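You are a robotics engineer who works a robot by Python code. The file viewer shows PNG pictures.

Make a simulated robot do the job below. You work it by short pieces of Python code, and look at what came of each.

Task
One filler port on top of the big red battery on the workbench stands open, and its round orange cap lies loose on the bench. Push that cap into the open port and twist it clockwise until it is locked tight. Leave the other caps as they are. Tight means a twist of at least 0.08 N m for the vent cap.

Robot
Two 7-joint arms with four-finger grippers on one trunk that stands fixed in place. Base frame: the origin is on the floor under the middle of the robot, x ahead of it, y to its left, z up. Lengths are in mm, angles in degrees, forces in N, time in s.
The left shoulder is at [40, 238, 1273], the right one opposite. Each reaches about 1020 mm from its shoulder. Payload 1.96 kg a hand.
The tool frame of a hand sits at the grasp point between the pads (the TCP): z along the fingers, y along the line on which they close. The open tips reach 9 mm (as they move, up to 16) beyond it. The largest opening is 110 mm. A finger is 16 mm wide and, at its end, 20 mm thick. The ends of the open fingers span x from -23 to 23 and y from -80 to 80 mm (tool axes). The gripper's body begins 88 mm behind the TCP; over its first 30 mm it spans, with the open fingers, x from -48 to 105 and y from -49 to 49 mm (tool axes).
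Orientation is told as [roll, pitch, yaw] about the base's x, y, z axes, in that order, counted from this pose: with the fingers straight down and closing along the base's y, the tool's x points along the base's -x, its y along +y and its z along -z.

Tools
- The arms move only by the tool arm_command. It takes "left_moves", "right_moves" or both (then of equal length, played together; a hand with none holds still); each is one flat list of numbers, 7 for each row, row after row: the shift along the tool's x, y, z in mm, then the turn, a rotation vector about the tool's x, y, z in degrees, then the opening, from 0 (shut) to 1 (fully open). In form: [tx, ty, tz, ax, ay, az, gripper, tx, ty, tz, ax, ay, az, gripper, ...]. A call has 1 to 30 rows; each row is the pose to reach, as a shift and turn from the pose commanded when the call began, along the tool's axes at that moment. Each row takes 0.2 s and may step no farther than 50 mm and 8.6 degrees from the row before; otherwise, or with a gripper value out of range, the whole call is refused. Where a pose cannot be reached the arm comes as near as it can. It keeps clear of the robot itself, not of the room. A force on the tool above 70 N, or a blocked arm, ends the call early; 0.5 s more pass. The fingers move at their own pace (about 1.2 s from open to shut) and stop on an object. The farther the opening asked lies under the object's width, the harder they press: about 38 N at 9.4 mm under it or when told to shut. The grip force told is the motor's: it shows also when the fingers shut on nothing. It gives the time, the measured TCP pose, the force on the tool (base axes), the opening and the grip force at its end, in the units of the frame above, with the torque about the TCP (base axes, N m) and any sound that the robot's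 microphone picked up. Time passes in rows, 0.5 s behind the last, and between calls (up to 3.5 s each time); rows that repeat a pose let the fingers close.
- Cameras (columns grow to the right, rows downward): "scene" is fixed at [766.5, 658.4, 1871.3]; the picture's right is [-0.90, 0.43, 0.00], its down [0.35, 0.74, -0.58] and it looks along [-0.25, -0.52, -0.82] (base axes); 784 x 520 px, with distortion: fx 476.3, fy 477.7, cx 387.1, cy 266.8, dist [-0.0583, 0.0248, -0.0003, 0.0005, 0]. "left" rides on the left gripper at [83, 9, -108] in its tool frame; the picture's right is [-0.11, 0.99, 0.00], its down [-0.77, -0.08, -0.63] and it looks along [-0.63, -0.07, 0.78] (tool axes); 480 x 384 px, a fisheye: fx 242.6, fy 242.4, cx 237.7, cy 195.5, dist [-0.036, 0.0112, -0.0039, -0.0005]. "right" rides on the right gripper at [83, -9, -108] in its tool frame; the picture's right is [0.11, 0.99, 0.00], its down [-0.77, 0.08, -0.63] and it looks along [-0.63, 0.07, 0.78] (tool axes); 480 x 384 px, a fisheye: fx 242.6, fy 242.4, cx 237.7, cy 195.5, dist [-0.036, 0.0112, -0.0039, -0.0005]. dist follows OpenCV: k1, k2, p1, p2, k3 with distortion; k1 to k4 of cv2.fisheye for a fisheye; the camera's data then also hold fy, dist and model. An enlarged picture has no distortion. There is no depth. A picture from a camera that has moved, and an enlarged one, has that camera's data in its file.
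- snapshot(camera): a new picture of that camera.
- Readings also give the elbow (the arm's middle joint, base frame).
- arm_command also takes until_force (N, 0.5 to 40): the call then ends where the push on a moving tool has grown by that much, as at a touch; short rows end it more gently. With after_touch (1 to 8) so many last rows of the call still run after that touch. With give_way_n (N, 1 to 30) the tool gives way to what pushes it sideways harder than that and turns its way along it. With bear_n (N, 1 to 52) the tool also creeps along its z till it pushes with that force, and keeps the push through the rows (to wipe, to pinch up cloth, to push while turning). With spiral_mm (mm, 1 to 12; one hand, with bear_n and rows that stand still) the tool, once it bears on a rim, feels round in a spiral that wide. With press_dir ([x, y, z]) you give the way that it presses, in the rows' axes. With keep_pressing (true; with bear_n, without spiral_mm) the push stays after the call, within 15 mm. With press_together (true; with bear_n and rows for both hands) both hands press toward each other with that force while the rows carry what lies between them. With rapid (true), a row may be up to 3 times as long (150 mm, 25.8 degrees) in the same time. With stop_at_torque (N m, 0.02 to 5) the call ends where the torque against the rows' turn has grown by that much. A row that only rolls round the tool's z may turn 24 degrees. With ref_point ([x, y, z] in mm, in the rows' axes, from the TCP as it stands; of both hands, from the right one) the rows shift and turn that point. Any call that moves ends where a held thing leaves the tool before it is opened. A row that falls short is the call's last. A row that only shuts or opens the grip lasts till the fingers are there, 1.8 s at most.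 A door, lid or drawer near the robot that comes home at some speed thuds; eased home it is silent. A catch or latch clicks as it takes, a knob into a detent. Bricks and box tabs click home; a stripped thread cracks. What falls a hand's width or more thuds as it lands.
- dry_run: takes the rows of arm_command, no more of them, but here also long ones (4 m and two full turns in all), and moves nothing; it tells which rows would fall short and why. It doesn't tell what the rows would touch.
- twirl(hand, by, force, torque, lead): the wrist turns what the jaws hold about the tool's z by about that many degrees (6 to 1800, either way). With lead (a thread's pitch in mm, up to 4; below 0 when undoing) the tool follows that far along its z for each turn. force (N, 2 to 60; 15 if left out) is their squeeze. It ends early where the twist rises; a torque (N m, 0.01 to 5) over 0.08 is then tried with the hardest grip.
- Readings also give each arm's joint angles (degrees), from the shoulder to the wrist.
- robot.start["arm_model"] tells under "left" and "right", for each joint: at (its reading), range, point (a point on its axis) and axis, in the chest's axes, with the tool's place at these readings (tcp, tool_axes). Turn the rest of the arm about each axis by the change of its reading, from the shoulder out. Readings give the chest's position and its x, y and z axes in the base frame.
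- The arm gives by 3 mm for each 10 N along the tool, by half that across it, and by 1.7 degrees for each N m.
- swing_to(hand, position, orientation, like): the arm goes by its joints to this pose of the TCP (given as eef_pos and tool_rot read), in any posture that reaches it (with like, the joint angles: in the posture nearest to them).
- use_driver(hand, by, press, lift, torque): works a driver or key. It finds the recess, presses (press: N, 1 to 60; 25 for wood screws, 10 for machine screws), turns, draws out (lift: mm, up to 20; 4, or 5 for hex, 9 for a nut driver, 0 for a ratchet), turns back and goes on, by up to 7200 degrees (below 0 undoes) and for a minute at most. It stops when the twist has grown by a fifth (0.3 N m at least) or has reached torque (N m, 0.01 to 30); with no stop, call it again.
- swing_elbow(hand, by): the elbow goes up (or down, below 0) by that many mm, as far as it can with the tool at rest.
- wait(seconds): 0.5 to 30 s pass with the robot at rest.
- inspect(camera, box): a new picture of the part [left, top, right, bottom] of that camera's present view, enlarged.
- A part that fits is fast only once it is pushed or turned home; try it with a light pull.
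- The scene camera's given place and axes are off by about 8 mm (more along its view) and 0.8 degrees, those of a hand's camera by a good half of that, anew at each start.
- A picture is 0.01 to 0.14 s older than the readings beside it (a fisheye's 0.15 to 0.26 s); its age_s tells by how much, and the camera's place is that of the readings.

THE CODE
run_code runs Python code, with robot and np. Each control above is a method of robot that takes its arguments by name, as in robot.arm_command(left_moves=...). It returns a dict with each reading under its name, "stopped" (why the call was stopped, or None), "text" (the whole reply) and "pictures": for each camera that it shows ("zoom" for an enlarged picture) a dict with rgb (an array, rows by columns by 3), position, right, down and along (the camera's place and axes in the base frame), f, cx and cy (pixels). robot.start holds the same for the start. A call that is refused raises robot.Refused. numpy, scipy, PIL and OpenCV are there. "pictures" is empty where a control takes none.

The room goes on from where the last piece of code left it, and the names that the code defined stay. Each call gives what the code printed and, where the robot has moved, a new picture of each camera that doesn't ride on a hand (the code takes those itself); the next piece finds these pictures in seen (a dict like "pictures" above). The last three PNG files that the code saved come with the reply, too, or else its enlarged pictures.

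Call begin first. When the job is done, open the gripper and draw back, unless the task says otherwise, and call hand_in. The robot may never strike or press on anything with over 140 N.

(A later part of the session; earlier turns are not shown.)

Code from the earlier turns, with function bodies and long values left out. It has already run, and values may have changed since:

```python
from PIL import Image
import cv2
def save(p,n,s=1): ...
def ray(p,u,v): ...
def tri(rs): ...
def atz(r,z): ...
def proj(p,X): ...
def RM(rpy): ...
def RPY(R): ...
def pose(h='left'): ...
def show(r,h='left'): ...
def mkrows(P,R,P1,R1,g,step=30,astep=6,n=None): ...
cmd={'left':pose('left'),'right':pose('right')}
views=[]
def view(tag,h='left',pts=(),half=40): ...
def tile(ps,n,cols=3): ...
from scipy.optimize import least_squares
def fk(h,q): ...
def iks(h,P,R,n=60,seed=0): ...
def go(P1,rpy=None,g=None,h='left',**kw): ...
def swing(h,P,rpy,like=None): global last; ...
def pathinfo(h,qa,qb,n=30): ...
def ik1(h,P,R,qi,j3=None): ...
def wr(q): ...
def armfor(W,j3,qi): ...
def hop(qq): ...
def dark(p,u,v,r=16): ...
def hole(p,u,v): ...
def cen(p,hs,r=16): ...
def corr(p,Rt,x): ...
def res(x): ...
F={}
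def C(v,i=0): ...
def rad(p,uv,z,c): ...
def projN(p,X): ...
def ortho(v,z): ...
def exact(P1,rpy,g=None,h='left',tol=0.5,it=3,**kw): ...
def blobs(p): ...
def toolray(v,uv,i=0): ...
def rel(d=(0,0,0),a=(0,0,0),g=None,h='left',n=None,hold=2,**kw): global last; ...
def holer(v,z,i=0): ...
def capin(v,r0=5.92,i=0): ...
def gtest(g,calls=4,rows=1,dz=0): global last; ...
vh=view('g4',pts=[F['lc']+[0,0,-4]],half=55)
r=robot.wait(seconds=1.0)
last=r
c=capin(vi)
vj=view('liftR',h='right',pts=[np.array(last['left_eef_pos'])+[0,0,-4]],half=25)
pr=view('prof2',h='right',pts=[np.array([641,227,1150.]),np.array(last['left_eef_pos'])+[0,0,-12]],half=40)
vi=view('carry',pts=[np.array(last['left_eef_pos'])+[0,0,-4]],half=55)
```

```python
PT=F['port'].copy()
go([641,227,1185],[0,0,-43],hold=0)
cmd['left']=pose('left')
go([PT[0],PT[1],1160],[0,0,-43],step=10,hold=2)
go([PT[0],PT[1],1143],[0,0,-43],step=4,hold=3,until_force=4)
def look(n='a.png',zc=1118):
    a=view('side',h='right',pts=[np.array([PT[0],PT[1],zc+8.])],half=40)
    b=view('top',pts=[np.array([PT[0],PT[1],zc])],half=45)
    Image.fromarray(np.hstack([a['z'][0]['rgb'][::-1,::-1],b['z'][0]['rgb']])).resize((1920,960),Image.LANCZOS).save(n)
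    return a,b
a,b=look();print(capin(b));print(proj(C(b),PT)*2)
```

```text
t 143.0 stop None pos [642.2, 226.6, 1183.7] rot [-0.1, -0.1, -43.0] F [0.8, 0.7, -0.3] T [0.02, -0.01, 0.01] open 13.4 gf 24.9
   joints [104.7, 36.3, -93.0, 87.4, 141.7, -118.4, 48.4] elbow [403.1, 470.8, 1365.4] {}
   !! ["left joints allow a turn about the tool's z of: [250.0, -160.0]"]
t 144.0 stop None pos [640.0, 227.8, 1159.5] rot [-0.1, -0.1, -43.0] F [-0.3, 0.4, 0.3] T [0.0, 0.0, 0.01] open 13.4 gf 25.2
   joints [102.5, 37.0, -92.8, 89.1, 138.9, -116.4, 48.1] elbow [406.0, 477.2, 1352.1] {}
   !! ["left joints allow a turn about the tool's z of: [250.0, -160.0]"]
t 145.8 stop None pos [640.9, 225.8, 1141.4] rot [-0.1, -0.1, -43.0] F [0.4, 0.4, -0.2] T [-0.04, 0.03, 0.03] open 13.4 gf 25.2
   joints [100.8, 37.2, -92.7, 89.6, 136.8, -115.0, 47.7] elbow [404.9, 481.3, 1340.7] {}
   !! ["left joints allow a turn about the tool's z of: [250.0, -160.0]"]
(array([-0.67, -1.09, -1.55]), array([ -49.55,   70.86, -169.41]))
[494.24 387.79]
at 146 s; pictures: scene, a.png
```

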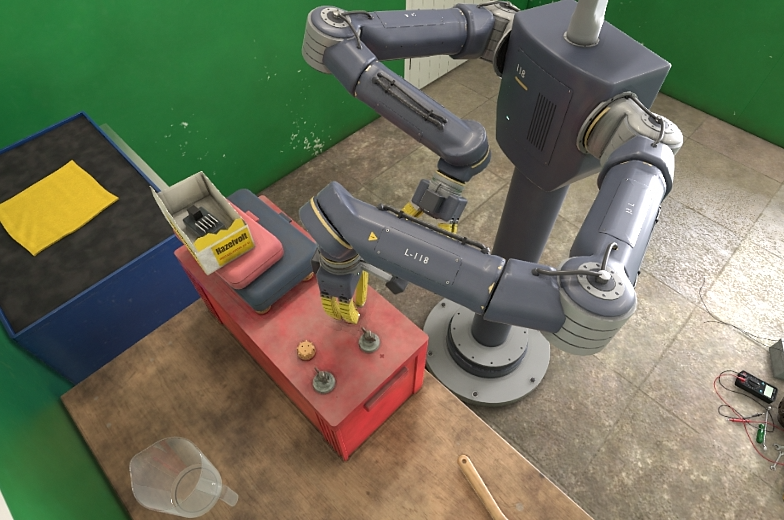

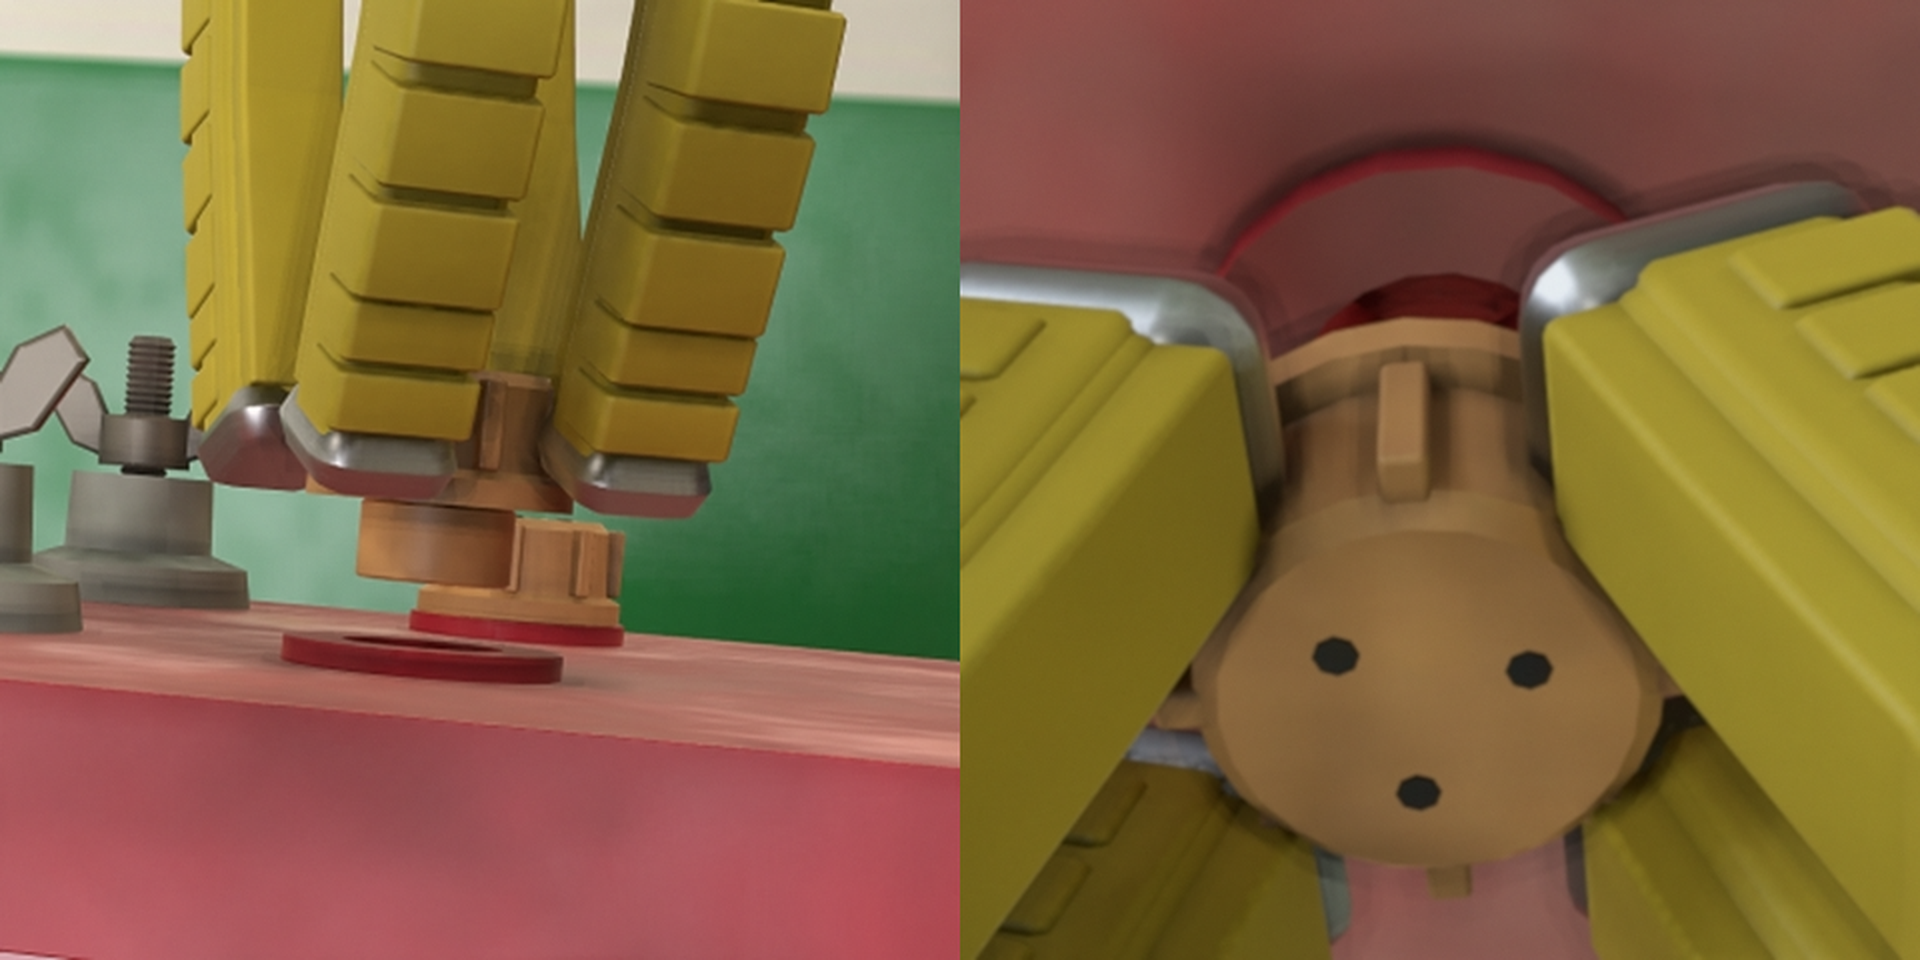

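```python
def circ(v,uvs,z,r):
    P=np.array([atz(toolray(v,((u-960)/2,w/2)),z)[:2] for u,w in uvs])
    s=least_squares(lambda c:np.linalg.norm(P-c,axis=1)-r,[0,0]);return s.x,s.fun.round(2)
im=b['z'][0]['rgb'].astype(float)
pts=[]
for u in range(135,325,12):
    col=im[60:160,u];s_=col[:,0]/(col[:,1]+1);k=np.argmax(s_)
    j=k
    while s_[j]>(s_[k]+s_[min(k+14,99)])/2 and j<98: j+=1
    pts.append((960+2*u,2*(60+j-0.5)))
print(pts)
for z in (30,31.5,33): print(z,circ(b,pts,z,16.0))
print('hole',circ(b,[(1325,325),(1365,292),(1410,277),(1455,273),(1500,284)],31.5,9.2))
print('cap',holer(b,0)[0],'flange',circ(b,[(1285,352),(1340,328),(1400,318),(1460,319),(1515,329)],14.3,15.3))
```

```text
[(1230, np.float64(265.0)), (1254, np.float64(239.0)), (1278, np.float64(219.0)), (1302, np.float64(199.0)), (1326, np.float64(191.0)), (1350, np.float64(315.0)), (1374, np.float64(303.0)), (1398, np.float64(315.0)), (1422, np.float64(167.0)), (1446, np.float64(165.0)), (1470, np.float64(165.0)), (1494, np.float64(311.0)), (1518, np.float64(175.0)), (1542, np.float64(181.0)), (1566, np.float64(193.0)), (1590, np.float64(207.0))]
30 (array([-2.26,  1.87]), array([ 2.93,  2.88,  2.82,  2.96,  2.63, -4.79, -5.12, -6.62,  2.09,
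        2.01,  1.91, -7.65,  1.43,  1.31,  0.95,  0.64]))
31.5 (array([-2.95,  1.8 ]), array([ 2.99,  2.93,  2.85,  2.99,  2.65, -4.83, -5.18, -6.7 ,  2.1 ,
        2.01,  1.92, -7.74,  1.43,  1.32,  0.97,  0.66]))
33 (array([-3.63,  1.73]), array([ 3.06,  2.97,  2.89,  3.01,  2.67, -4.87, -5.24, -6.78,  2.1 ,
        2.02,  1.92, -7.83,  1.44,  1.33,  0.98,  0.68]))
hole (array([-1.15, -0.21]), array([ 0.01,  0.02, -0.06,  0.04,  0.  ]))
cap [-1.81 -1.21  0.  ] flange (array([-1.07, -1.16]), array([-0.02,  0.05, -0.02, -0.04,  0.03]))
at 146 s; pictures: none, as the robot has not moved
```

```python
rel([0.5,1.0,4.5],n=4,hold=3,until_force=4)
a,b=look();print(capin(b))
```

```text
t 147.4 stop None pos [639.8, 227.9, 1137.0] rot [-0.1, -0.1, -43.0] F [0.5, 0.6, -0.2] T [0.01, -0.01, -0.01] open 13.4 gf 24.5
   joints [100.5, 37.4, -92.6, 89.9, 136.4, -114.7, 47.6] elbow [407.7, 482.1, 1338.7] {}
None
at 147 s; pictures: scene, a.png
```

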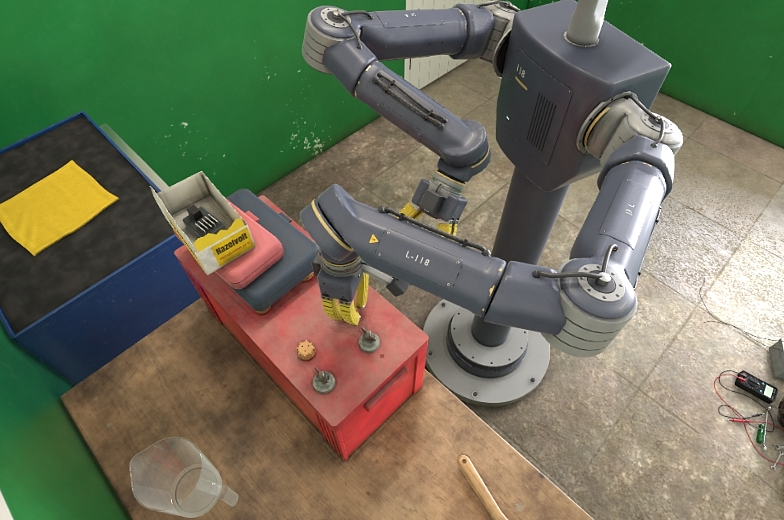

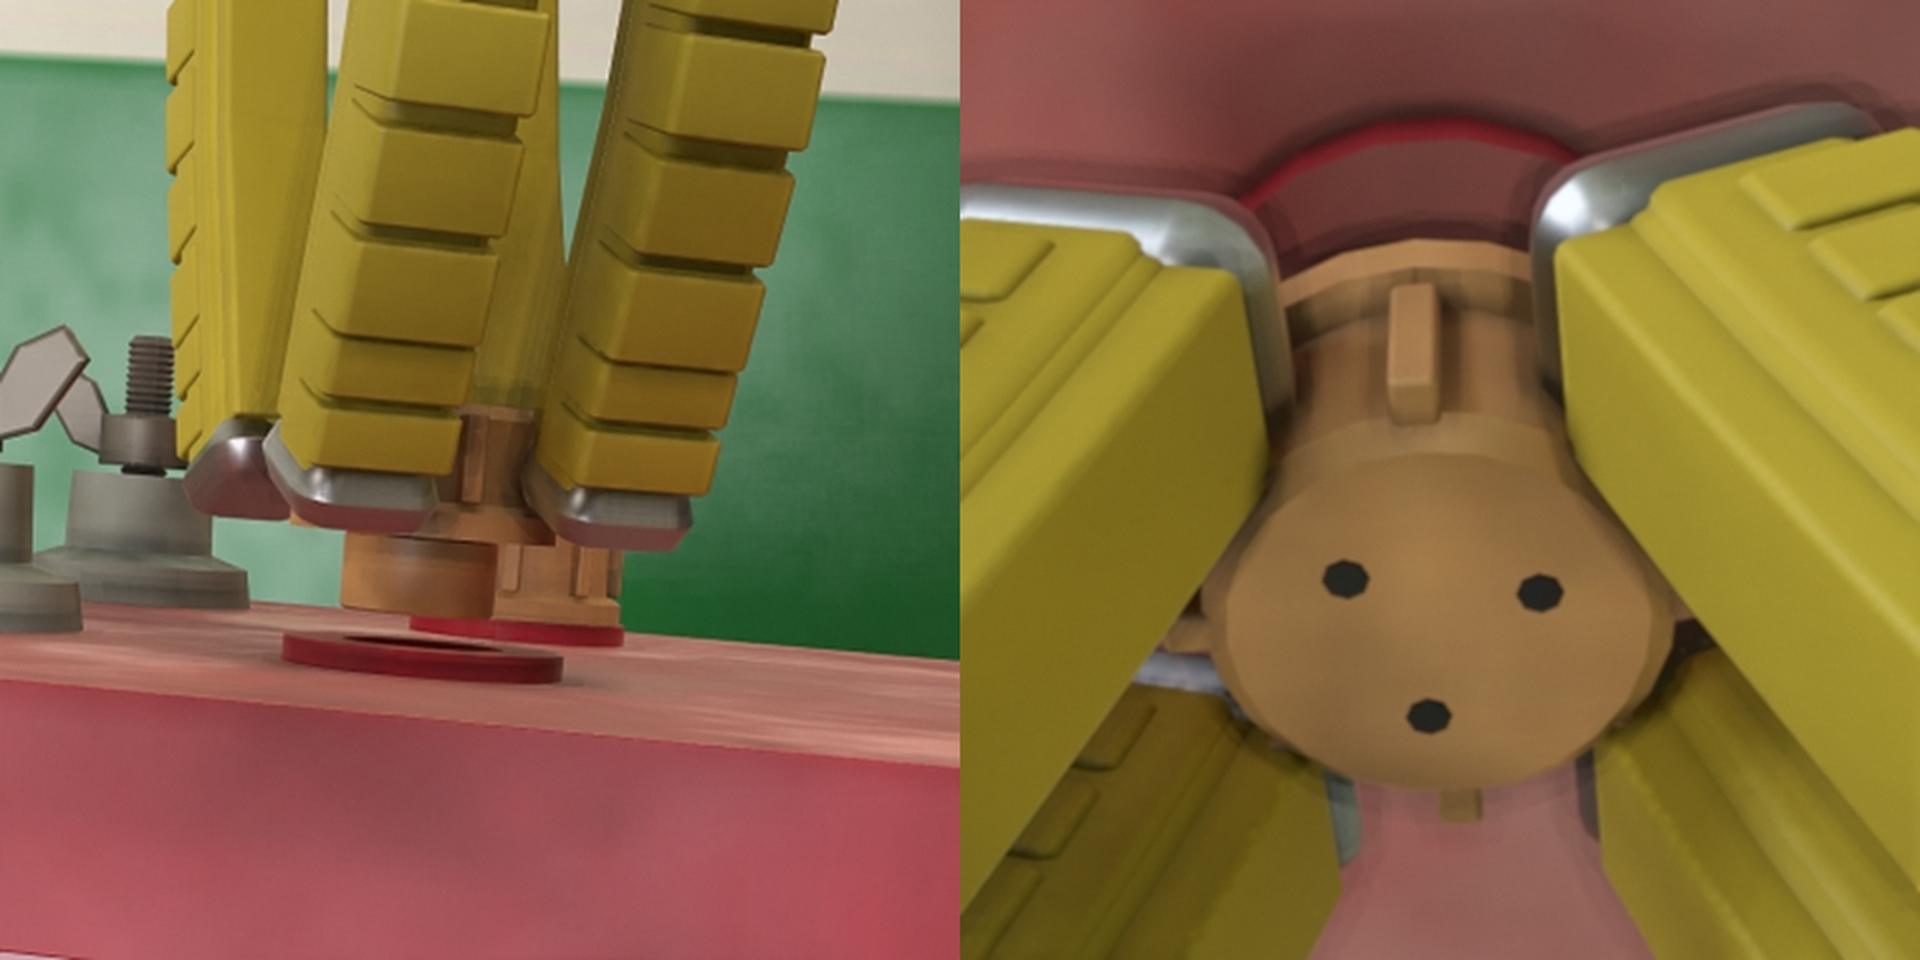

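```python
r=rel([-0.3,0,0],n=1,hold=1)
r=rel(n=1,hold=7,bear_n=10,spiral_mm=3)
print(r['text'])
a,b=look();print(capin(b))
```

```text
t 147.9 stop None pos [639.9, 227.9, 1137.1] rot [-0.1, -0.1, -43.0] F [-0.8, -0.7, -0.3] T [0.01, -0.02, -0.01] open 13.4 gf 25.4
   joints [100.5, 37.4, -92.6, 89.8, 136.4, -114.7, 47.6] elbow [407.7, 482.1, 1338.7] {}
t 152.7 stop stopped in row 8 (left hand): it sank and bears again, or is held from two sides; the commanded pose is now the measured one pos [640.6, 227.6, 1128.1] rot [-0.1, -0.1, -43.0] F [-5.2, 2.8, 2.7] T [-0.05, 0.03, -0.02] open 14.9 gf 28.2
   joints [99.6, 37.3, -92.7, 89.9, 135.2, -113.8, 47.1] elbow [410.7, 478.6, 1333.4] {}
   !! ['the left tool went since the first touch: [0.1, 0.0, -0.2]']
t: 152.7
left_eef_pos: [640.6, 227.6, 1128.1]
left_tool_rot: [-0.1, -0.1, -43.0]
left_wrist_force: [-5.2, 2.8, 2.7]
left_mean force: [0.47, -0.62, 6.39]
left_ft_torque: [-0.05, 0.03, -0.02]
left_opening: 14.9
left_grip_force: 28.2
left_joint angles: [99.6, 37.3, -92.7, 89.9, 135.2, -113.8, 47.1]
left_elbow: [410.7, 478.6, 1333.4]
right_eef_pos: [470.4, 151.7, 1103.6]
right_tool_rot: [-0.1, -41.8, 25.3]
right_wrist_force: [0.2, 0.3, -0.6]
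right_mean force: [0.0, 0.04, -0.02]
right_ft_torque: [-0.02, 0.0, -0.03]
right_opening: 110.0
right_grip_force: 0.1
right_joint angles: [103.9, 0.8, -102.2, 123.8, -156.4, 96.8, -103.7]
right_elbow: [471.1, -210.9, 1372.8]
left joints allow a turn about the tool's z of: [250.0, -160.0]
the left tool went since the first touch: [0.1, 0.0, -0.2]
chest position: [-1.1, -0.5, 1272.2]
chest axes: [[1.0, -0.0002, 0.0003], [0.0002, 1.0, -0.0001], [-0.0003, 0.0001, 1.0]]
stopped in row 8 (left hand): it sank and bears again, or is held from two sides; the commanded pose is now the measured one
(array([-1.05, -0.87, -2.06]), array([ -49.52,   70.87, -169.34]))
at 153 s; pictures: scene, a.png
```

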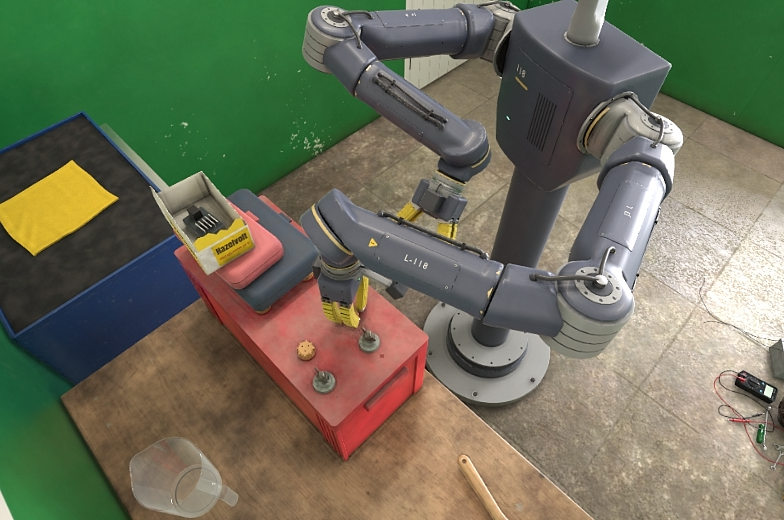

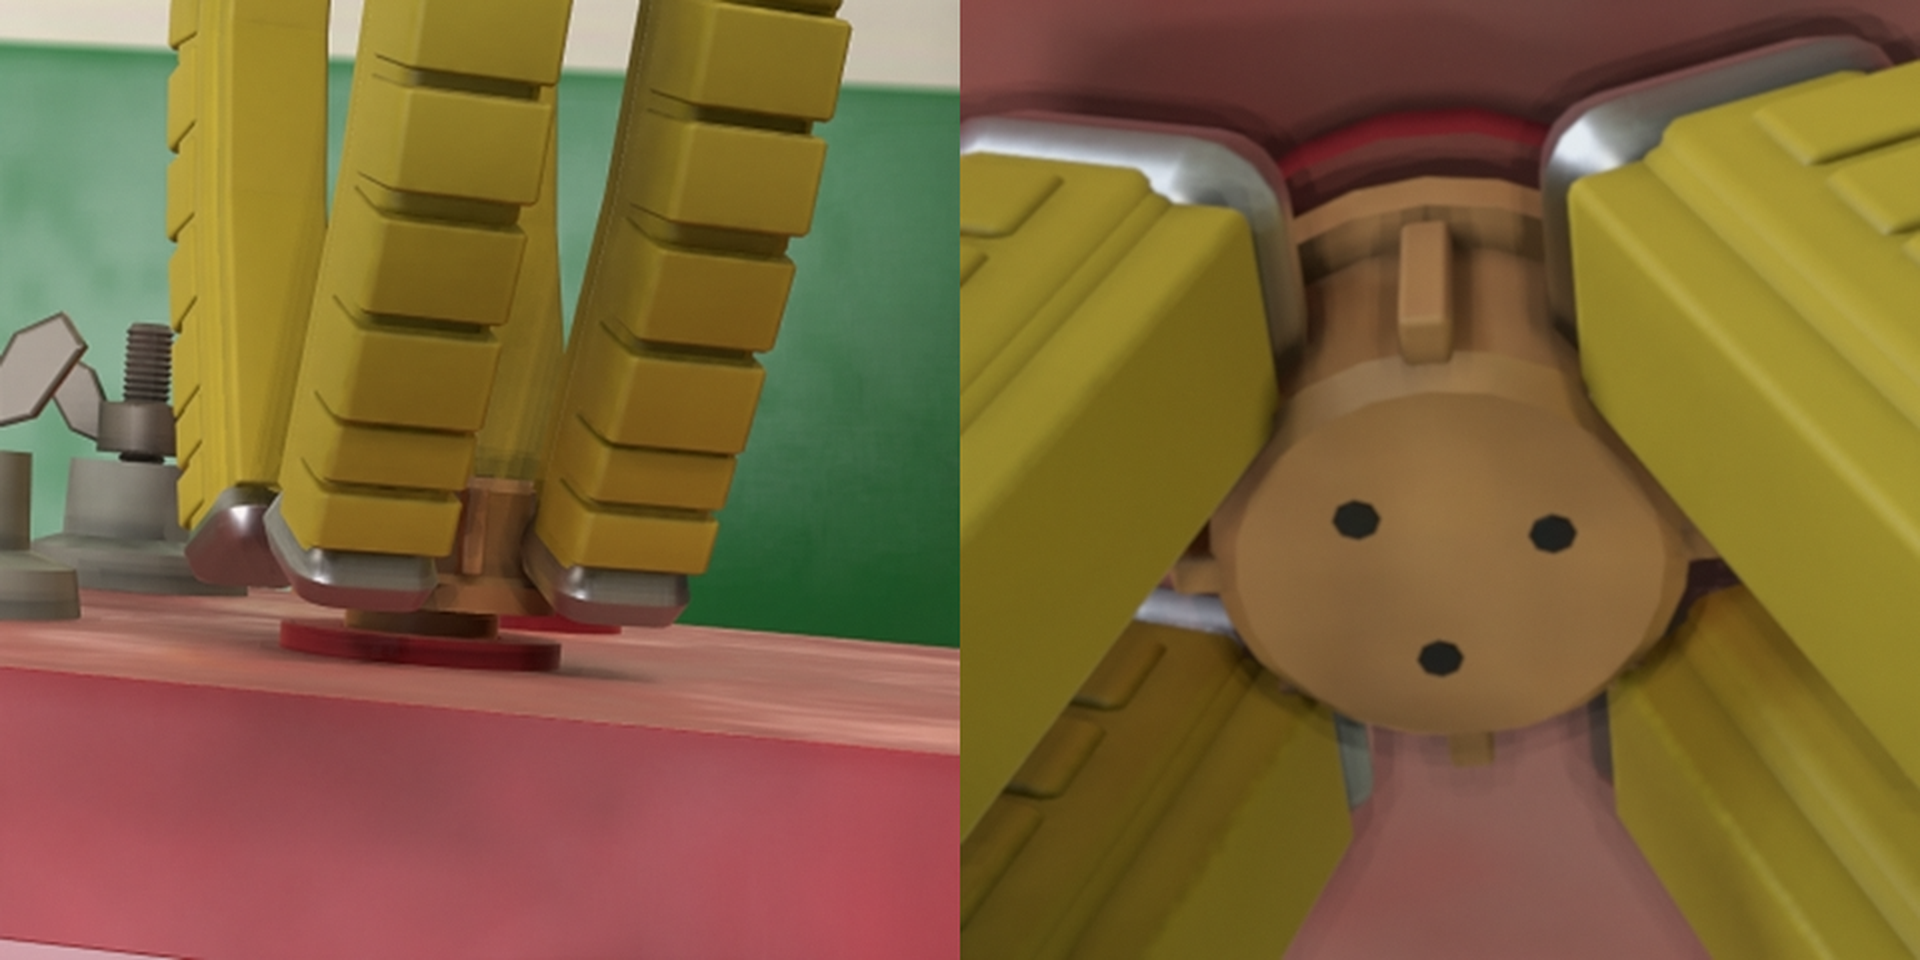

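```python
r=rel(a=[0,0,40],n=10,hold=2,bear_n=8,stop_at_torque=0.15)
print(r.get('left_mean force'))
a,b=look();print(capin(b))
```

```text
t 155.2 stop None pos [640.6, 227.6, 1127.7] rot [0.2, -0.2, -83.1] F [-5.5, 1.9, 8.6] T [0.02, 0.07, 0.05] open 14.9 gf 28.6
   joints [94.4, 37.3, -84.5, 90.0, 135.2, -121.2, 11.7] elbow [410.6, 477.9, 1304.1] {}
[-4.62, 2.21, 7.26]
(array([-1.5 , -1.91, -1.96]), array([ -49.91,   70.64, -169.5 ]))
at 155 s; pictures: scene, a.png
```

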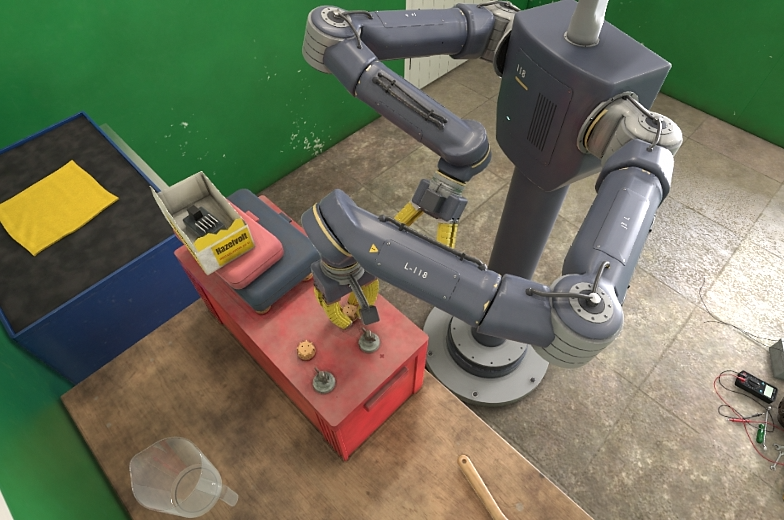

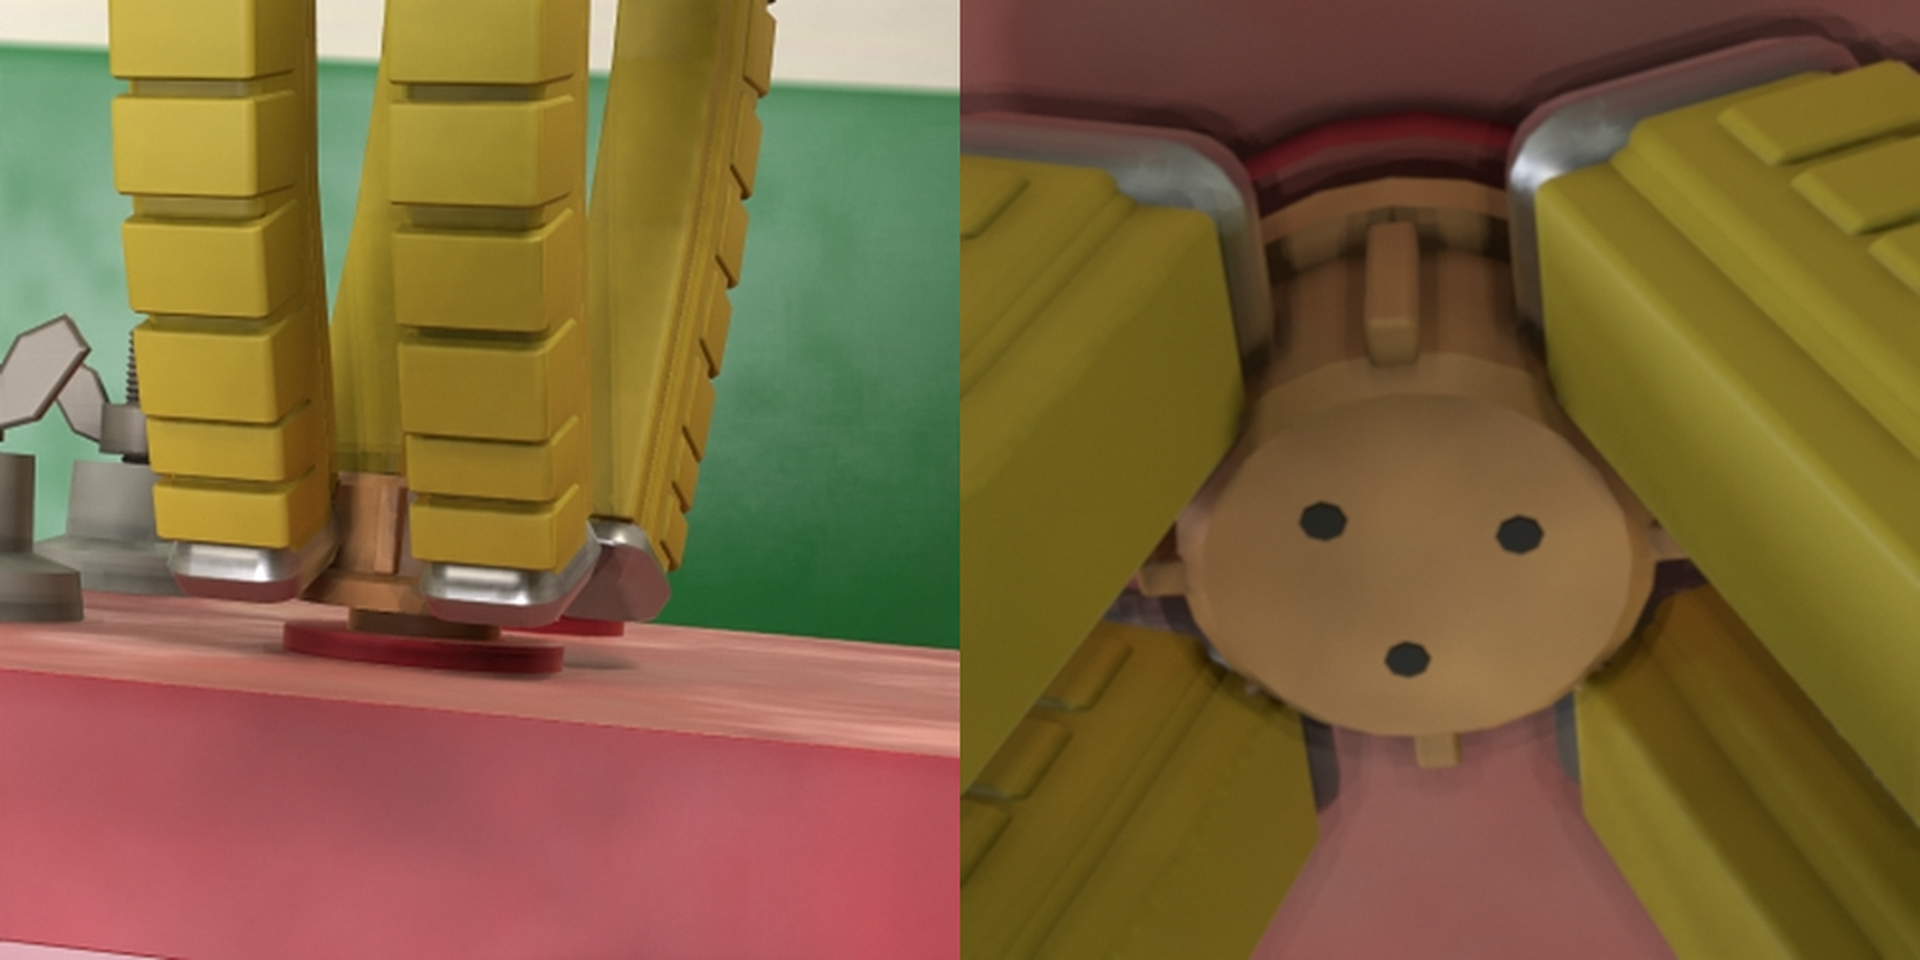

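```python
sides=[v for v in views if v['tag']=='side']
r=rel(a=[0,0,45],n=11,hold=2,bear_n=10,stop_at_torque=0.15)
print(r.get('left_mean force'))
a,b=look();print(capin(b))
def gapstrip(vs,n='b.png'):
    ims=[]
    for v in vs:
        p=v['z'][0];im=p['rgb'][::-1,::-1]
        ims.append(cv2.resize(np.ascontiguousarray(im[225:350,110:320]),None,fx=4,fy=4,interpolation=cv2.INTER_CUBIC))
    tile([{'rgb':i} for i in ims],n,2)
gapstrip([v for v in views if v['tag']=='side'][-3:])
```

```text
t 158.0 stop None pos [640.8, 227.3, 1127.9] rot [0.1, -0.1, -127.9] F [-5.5, 3.0, 10.5] T [0.01, 0.03, 0.01] open 14.9 gf 28.8
   joints [88.8, 36.5, -75.5, 90.0, 136.2, -130.3, -27.5] elbow [415.2, 474.2, 1274.0] {}
[-4.2, 1.72, 8.81]
None
at 158 s; pictures: scene, a.png, b.png
```

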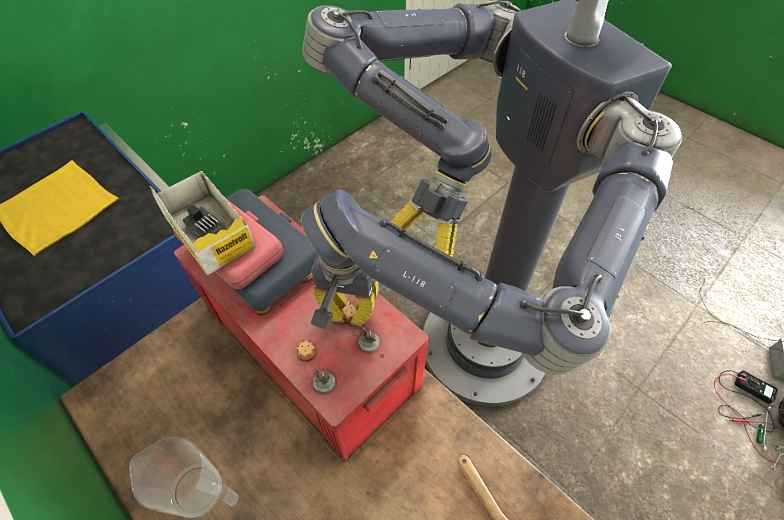

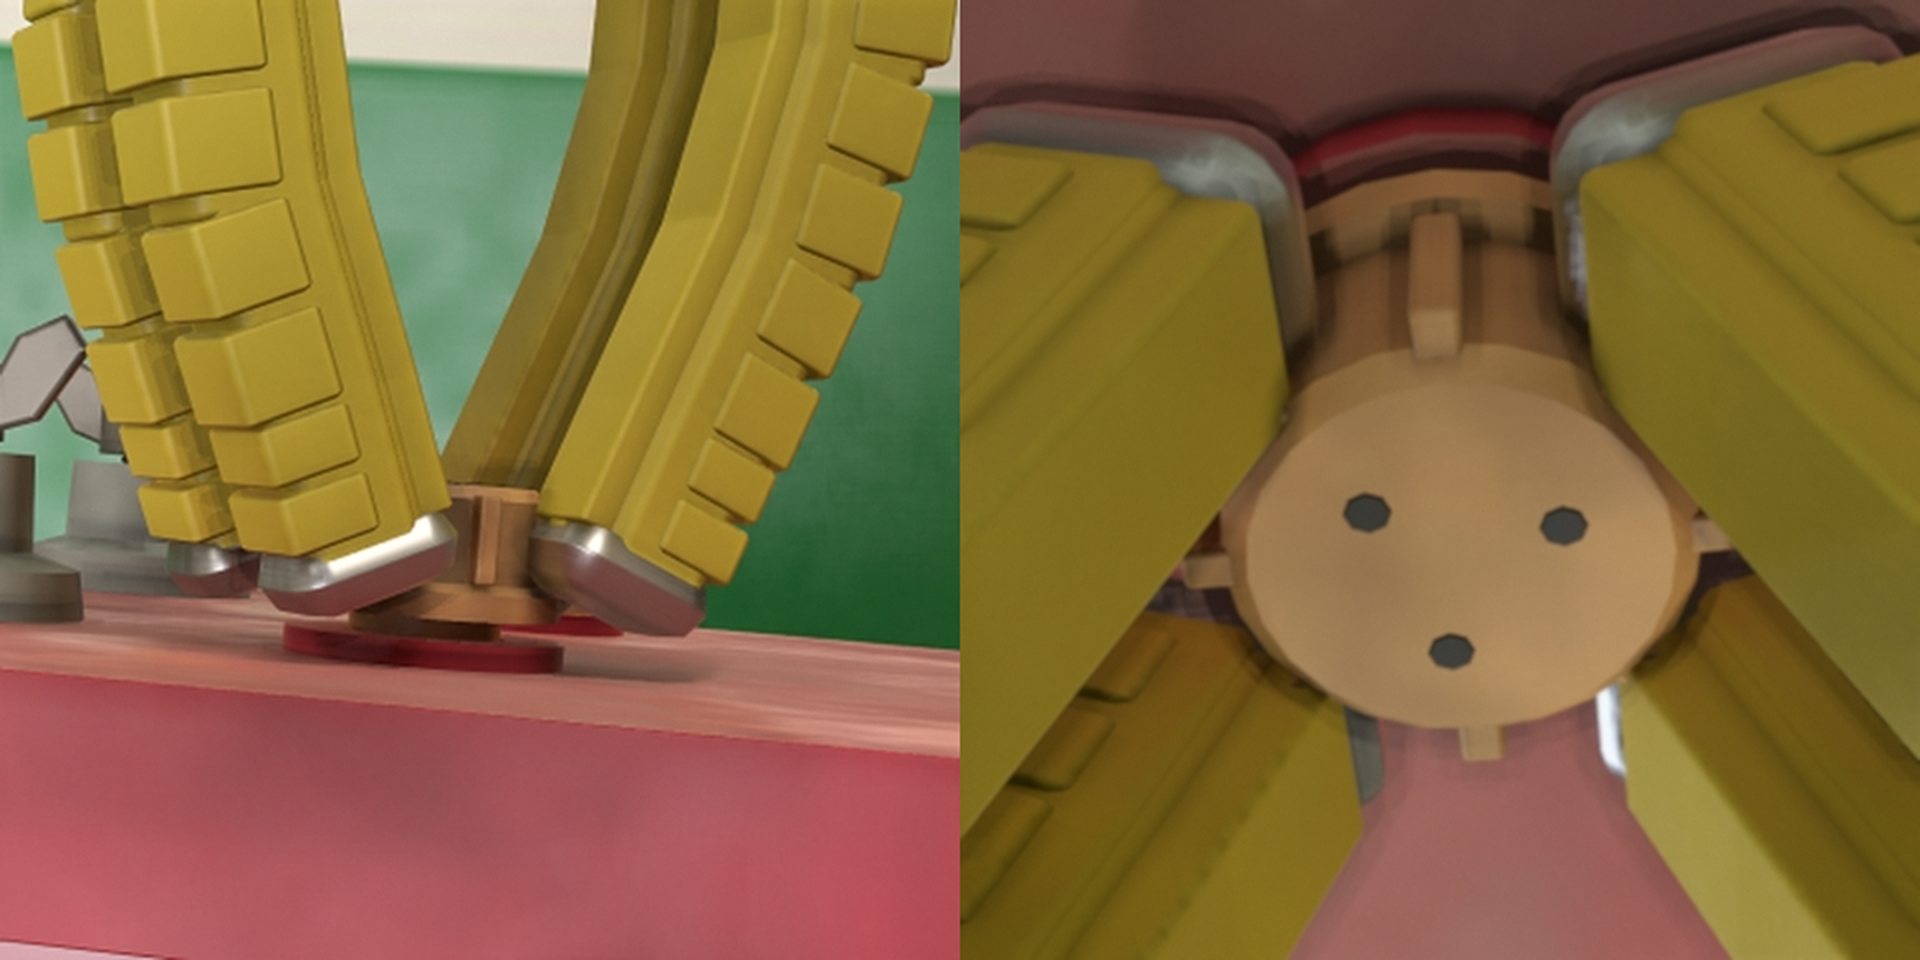

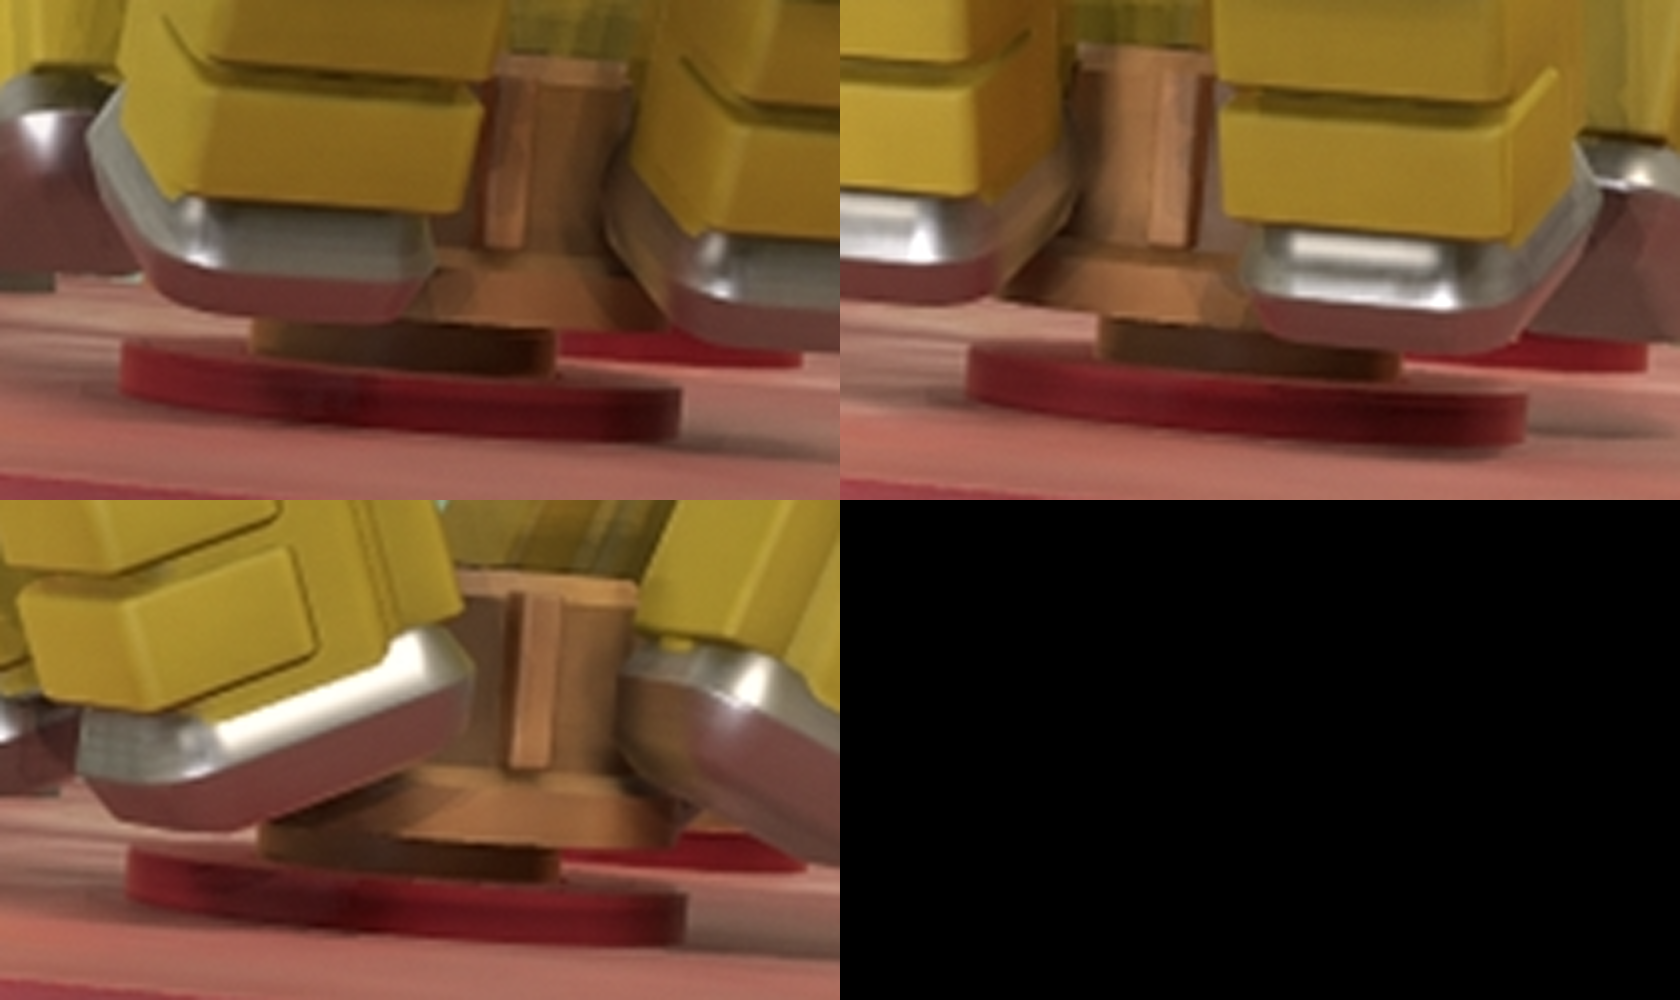

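```python
def blobs(p):
    im=p['rgb'].astype(float);R_=im[:,:,0]
    bg=cv2.medianBlur(p['rgb'][:,:,0].copy(),61).astype(float)
    m=(R_<0.6*bg).astype(np.uint8)
    n,lab,st,ce=cv2.connectedComponentsWithStats(m);out=[]
    for i in range(1,n):
        x,y,w,h,a=st[i]
        if 60<a<900 and a>0.66*w*h and 0.7<w/h<1.7:
            ring=cv2.dilate((lab==i).astype(np.uint8),np.ones((17,17)))>0
            ring&=~(cv2.dilate((lab==i).astype(np.uint8),np.ones((9,9)))>0)
            col=im[ring].mean(0)
            if col[0]>90 and 0.6<col[1]/col[0]<0.85 and 0.25<col[2]/col[0]<0.65 and im[ring][:,0].std()<0.08*col[0]: out.append(ce[i])
    return np.array(out)
def capin(v,r0=5.92,i=0):
    b=blobs(v['z'][i])
    if len(b)!=3: return None
    z=0
    for k in range(4):
        P=np.array([atz(toolray(v,u,i),z) for u in b]);c=P.mean(0);r=np.linalg.norm(P-c,axis=1).mean()
        z=(z+108)*r0/r-108
    ang=np.arctan2((P-c)[:,1],(P-c)[:,0])
    at=np.degrees(np.angle(np.exp(3j*ang).sum()))/3
    return c,round(at,1),round((at-v['rot'][2])%120,1)   # last: clockwise angle of the cap in the room, mod 120
for v in [v for v in views if v['tag']=='top']: print(capin(v))
r=robot.wait(seconds=0.5);last=r;show(r)
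Fz=r['left_wrist_force'][2]
Rt=pose()[1];d=Rt.T@np.array([-0.7,0.35,max(0,Fz)*0.25])
rel(d,n=2,hold=1)
rel(g=0.33,hold=3)
a,b=look();print(capin(b))
```

```text
(array([-0.68, -1.1 , -1.53]), np.float64(-49.4), np.float64(113.6))
(array([ 0.  , -0.89, -2.08]), np.float64(-49.4), np.float64(113.6))
(array([-1.14, -0.88, -1.94]), np.float64(-49.4), np.float64(113.6))
(array([-1.59, -1.92, -1.86]), np.float64(-49.6), np.float64(33.5))
(array([-1.04,  0.64, -1.05]), np.float64(-49.6), np.float64(78.3))
t 158.5 stop None pos [640.8, 227.3, 1127.9] rot [0.1, -0.1, -127.9] F [-4.6, 2.0, 9.4] T [0.0, 0.06, 0.0] open 14.9 gf 28.9
   joints [88.8, 36.5, -75.5, 90.0, 136.3, -130.3, -27.5] elbow [415.2, 474.2, 1274.0] {}
t 159.2 stop None pos [640.7, 227.4, 1128.1] rot [0.1, -0.1, -127.9] F [-0.2, 0.3, 2.6] T [0.02, 0.0, 0.04] open 14.9 gf 28.4
   joints [88.9, 36.6, -75.6, 90.1, 136.3, -130.2, -27.4] elbow [415.2, 474.2, 1274.0] {}
t 160.6 stop None pos [641.1, 226.7, 1125.3] rot [0.1, -0.1, -127.9] F [0.0, -0.1, 0.0] T [-0.01, 0.0, -0.02] open 36.8 gf 3.9
   joints [88.7, 36.6, -75.5, 90.2, 136.1, -130.1, -27.5] elbow [413.5, 475.5, 1270.5] {}
(array([-0.87, -0.83, -3.35]), np.float64(-49.6), np.float64(78.3))
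at 161 s; pictures: scene, a.png
```

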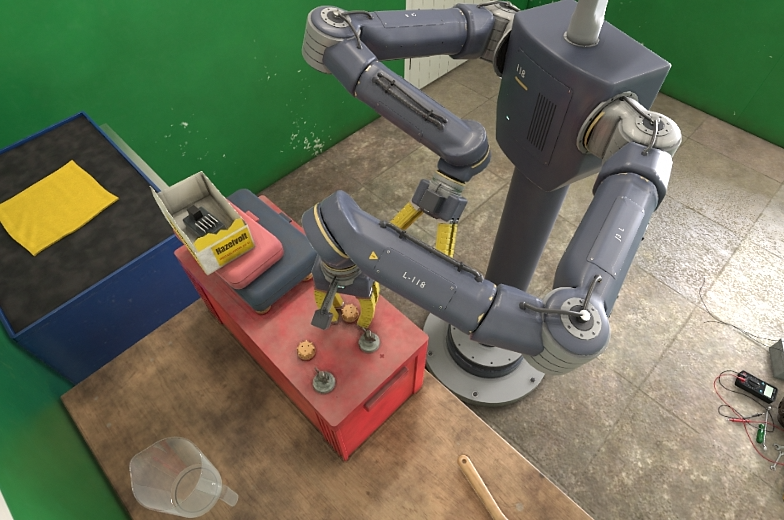

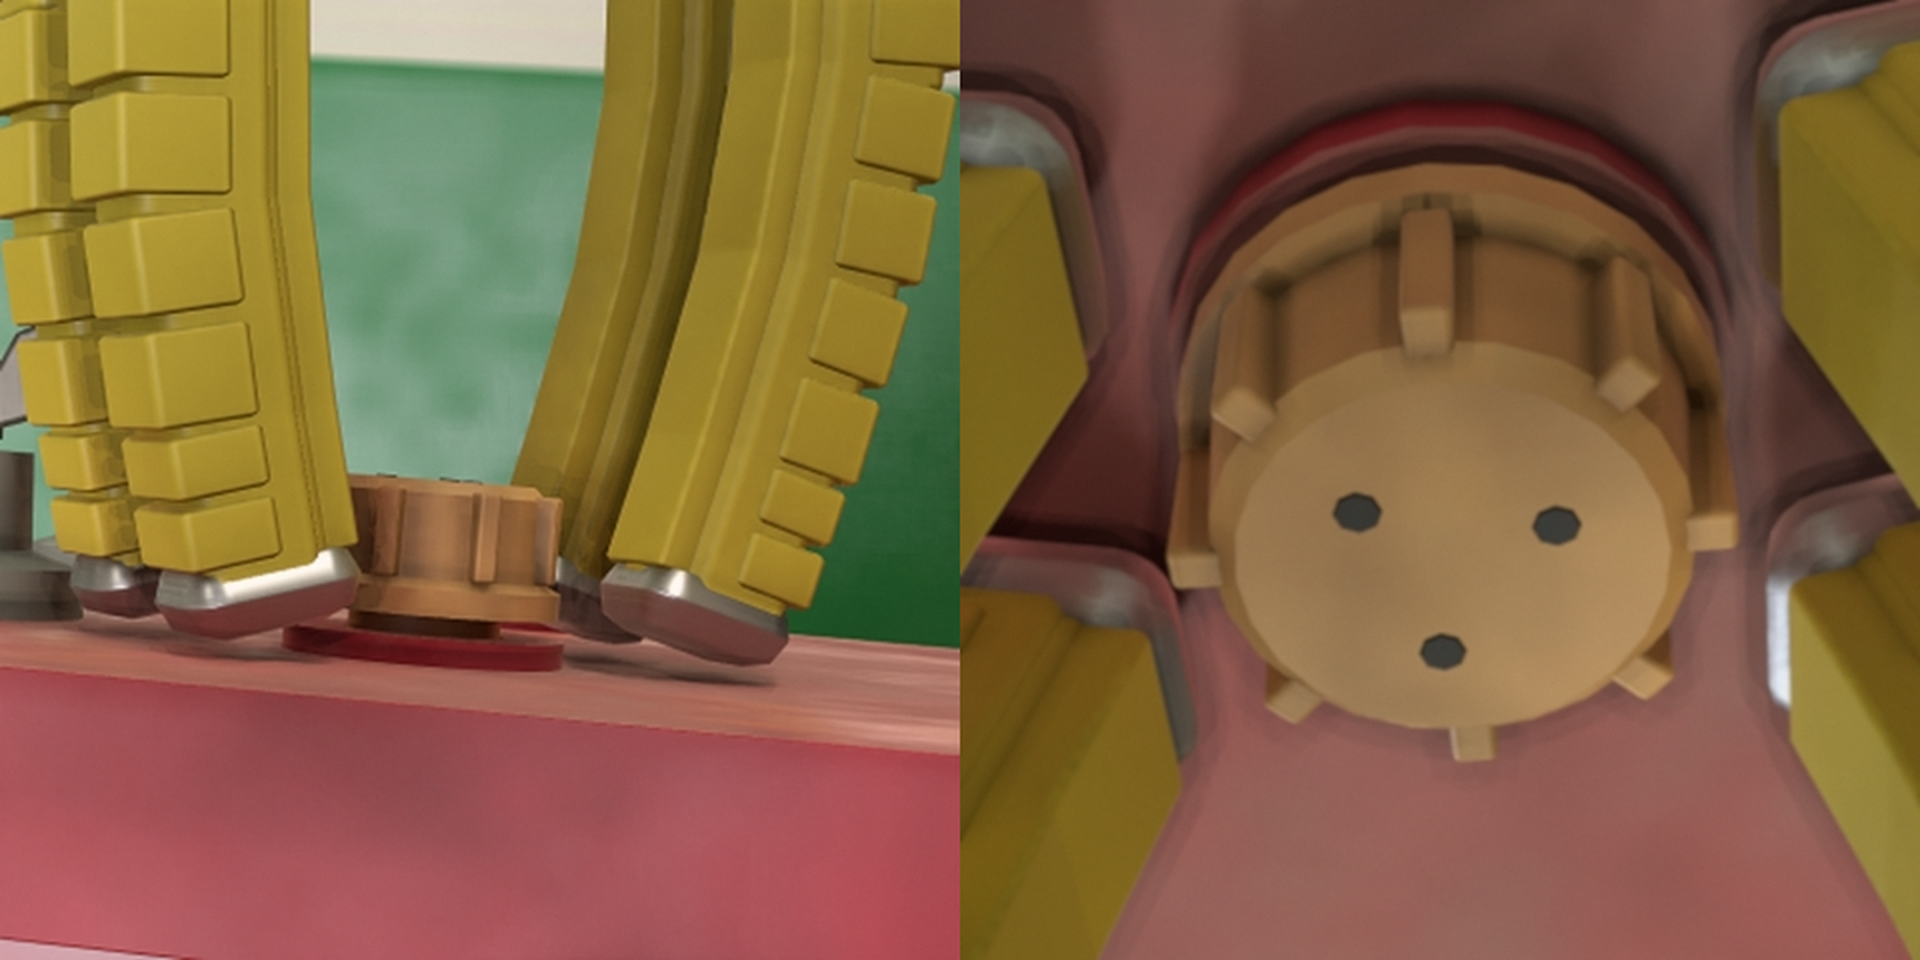

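```python
rel([-0.3,0,-2.5],n=2,hold=1)
rel(a=[0,0,-88],n=14,hold=2,until_force=5)
a,b=look();print(capin(b))
```

```text
t 161.7 stop None pos [642.0, 227.1, 1127.6] rot [0.1, 0.0, -127.9] F [0.5, -0.7, -0.1] T [0.02, 0.01, 0.06] open 36.8 gf 3.5
   joints [88.9, 36.5, -75.6, 90.0, 136.3, -130.2, -27.5] elbow [417.4, 476.6, 1276.6] {}
t 165.0 stop None pos [640.8, 227.5, 1128.9] rot [-0.4, -0.1, -39.9] F [0.5, 0.1, -0.3] T [0.01, -0.01, 0.0] open 36.8 gf 3.4
   joints [101.4, 37.2, -95.8, 89.9, 135.3, -110.9, 48.4] elbow [405.2, 478.0, 1345.9] {}
(array([-1.07, -1.43,  0.17]), np.float64(38.5), np.float64(78.4))
at 165 s; pictures: scene, a.png
```

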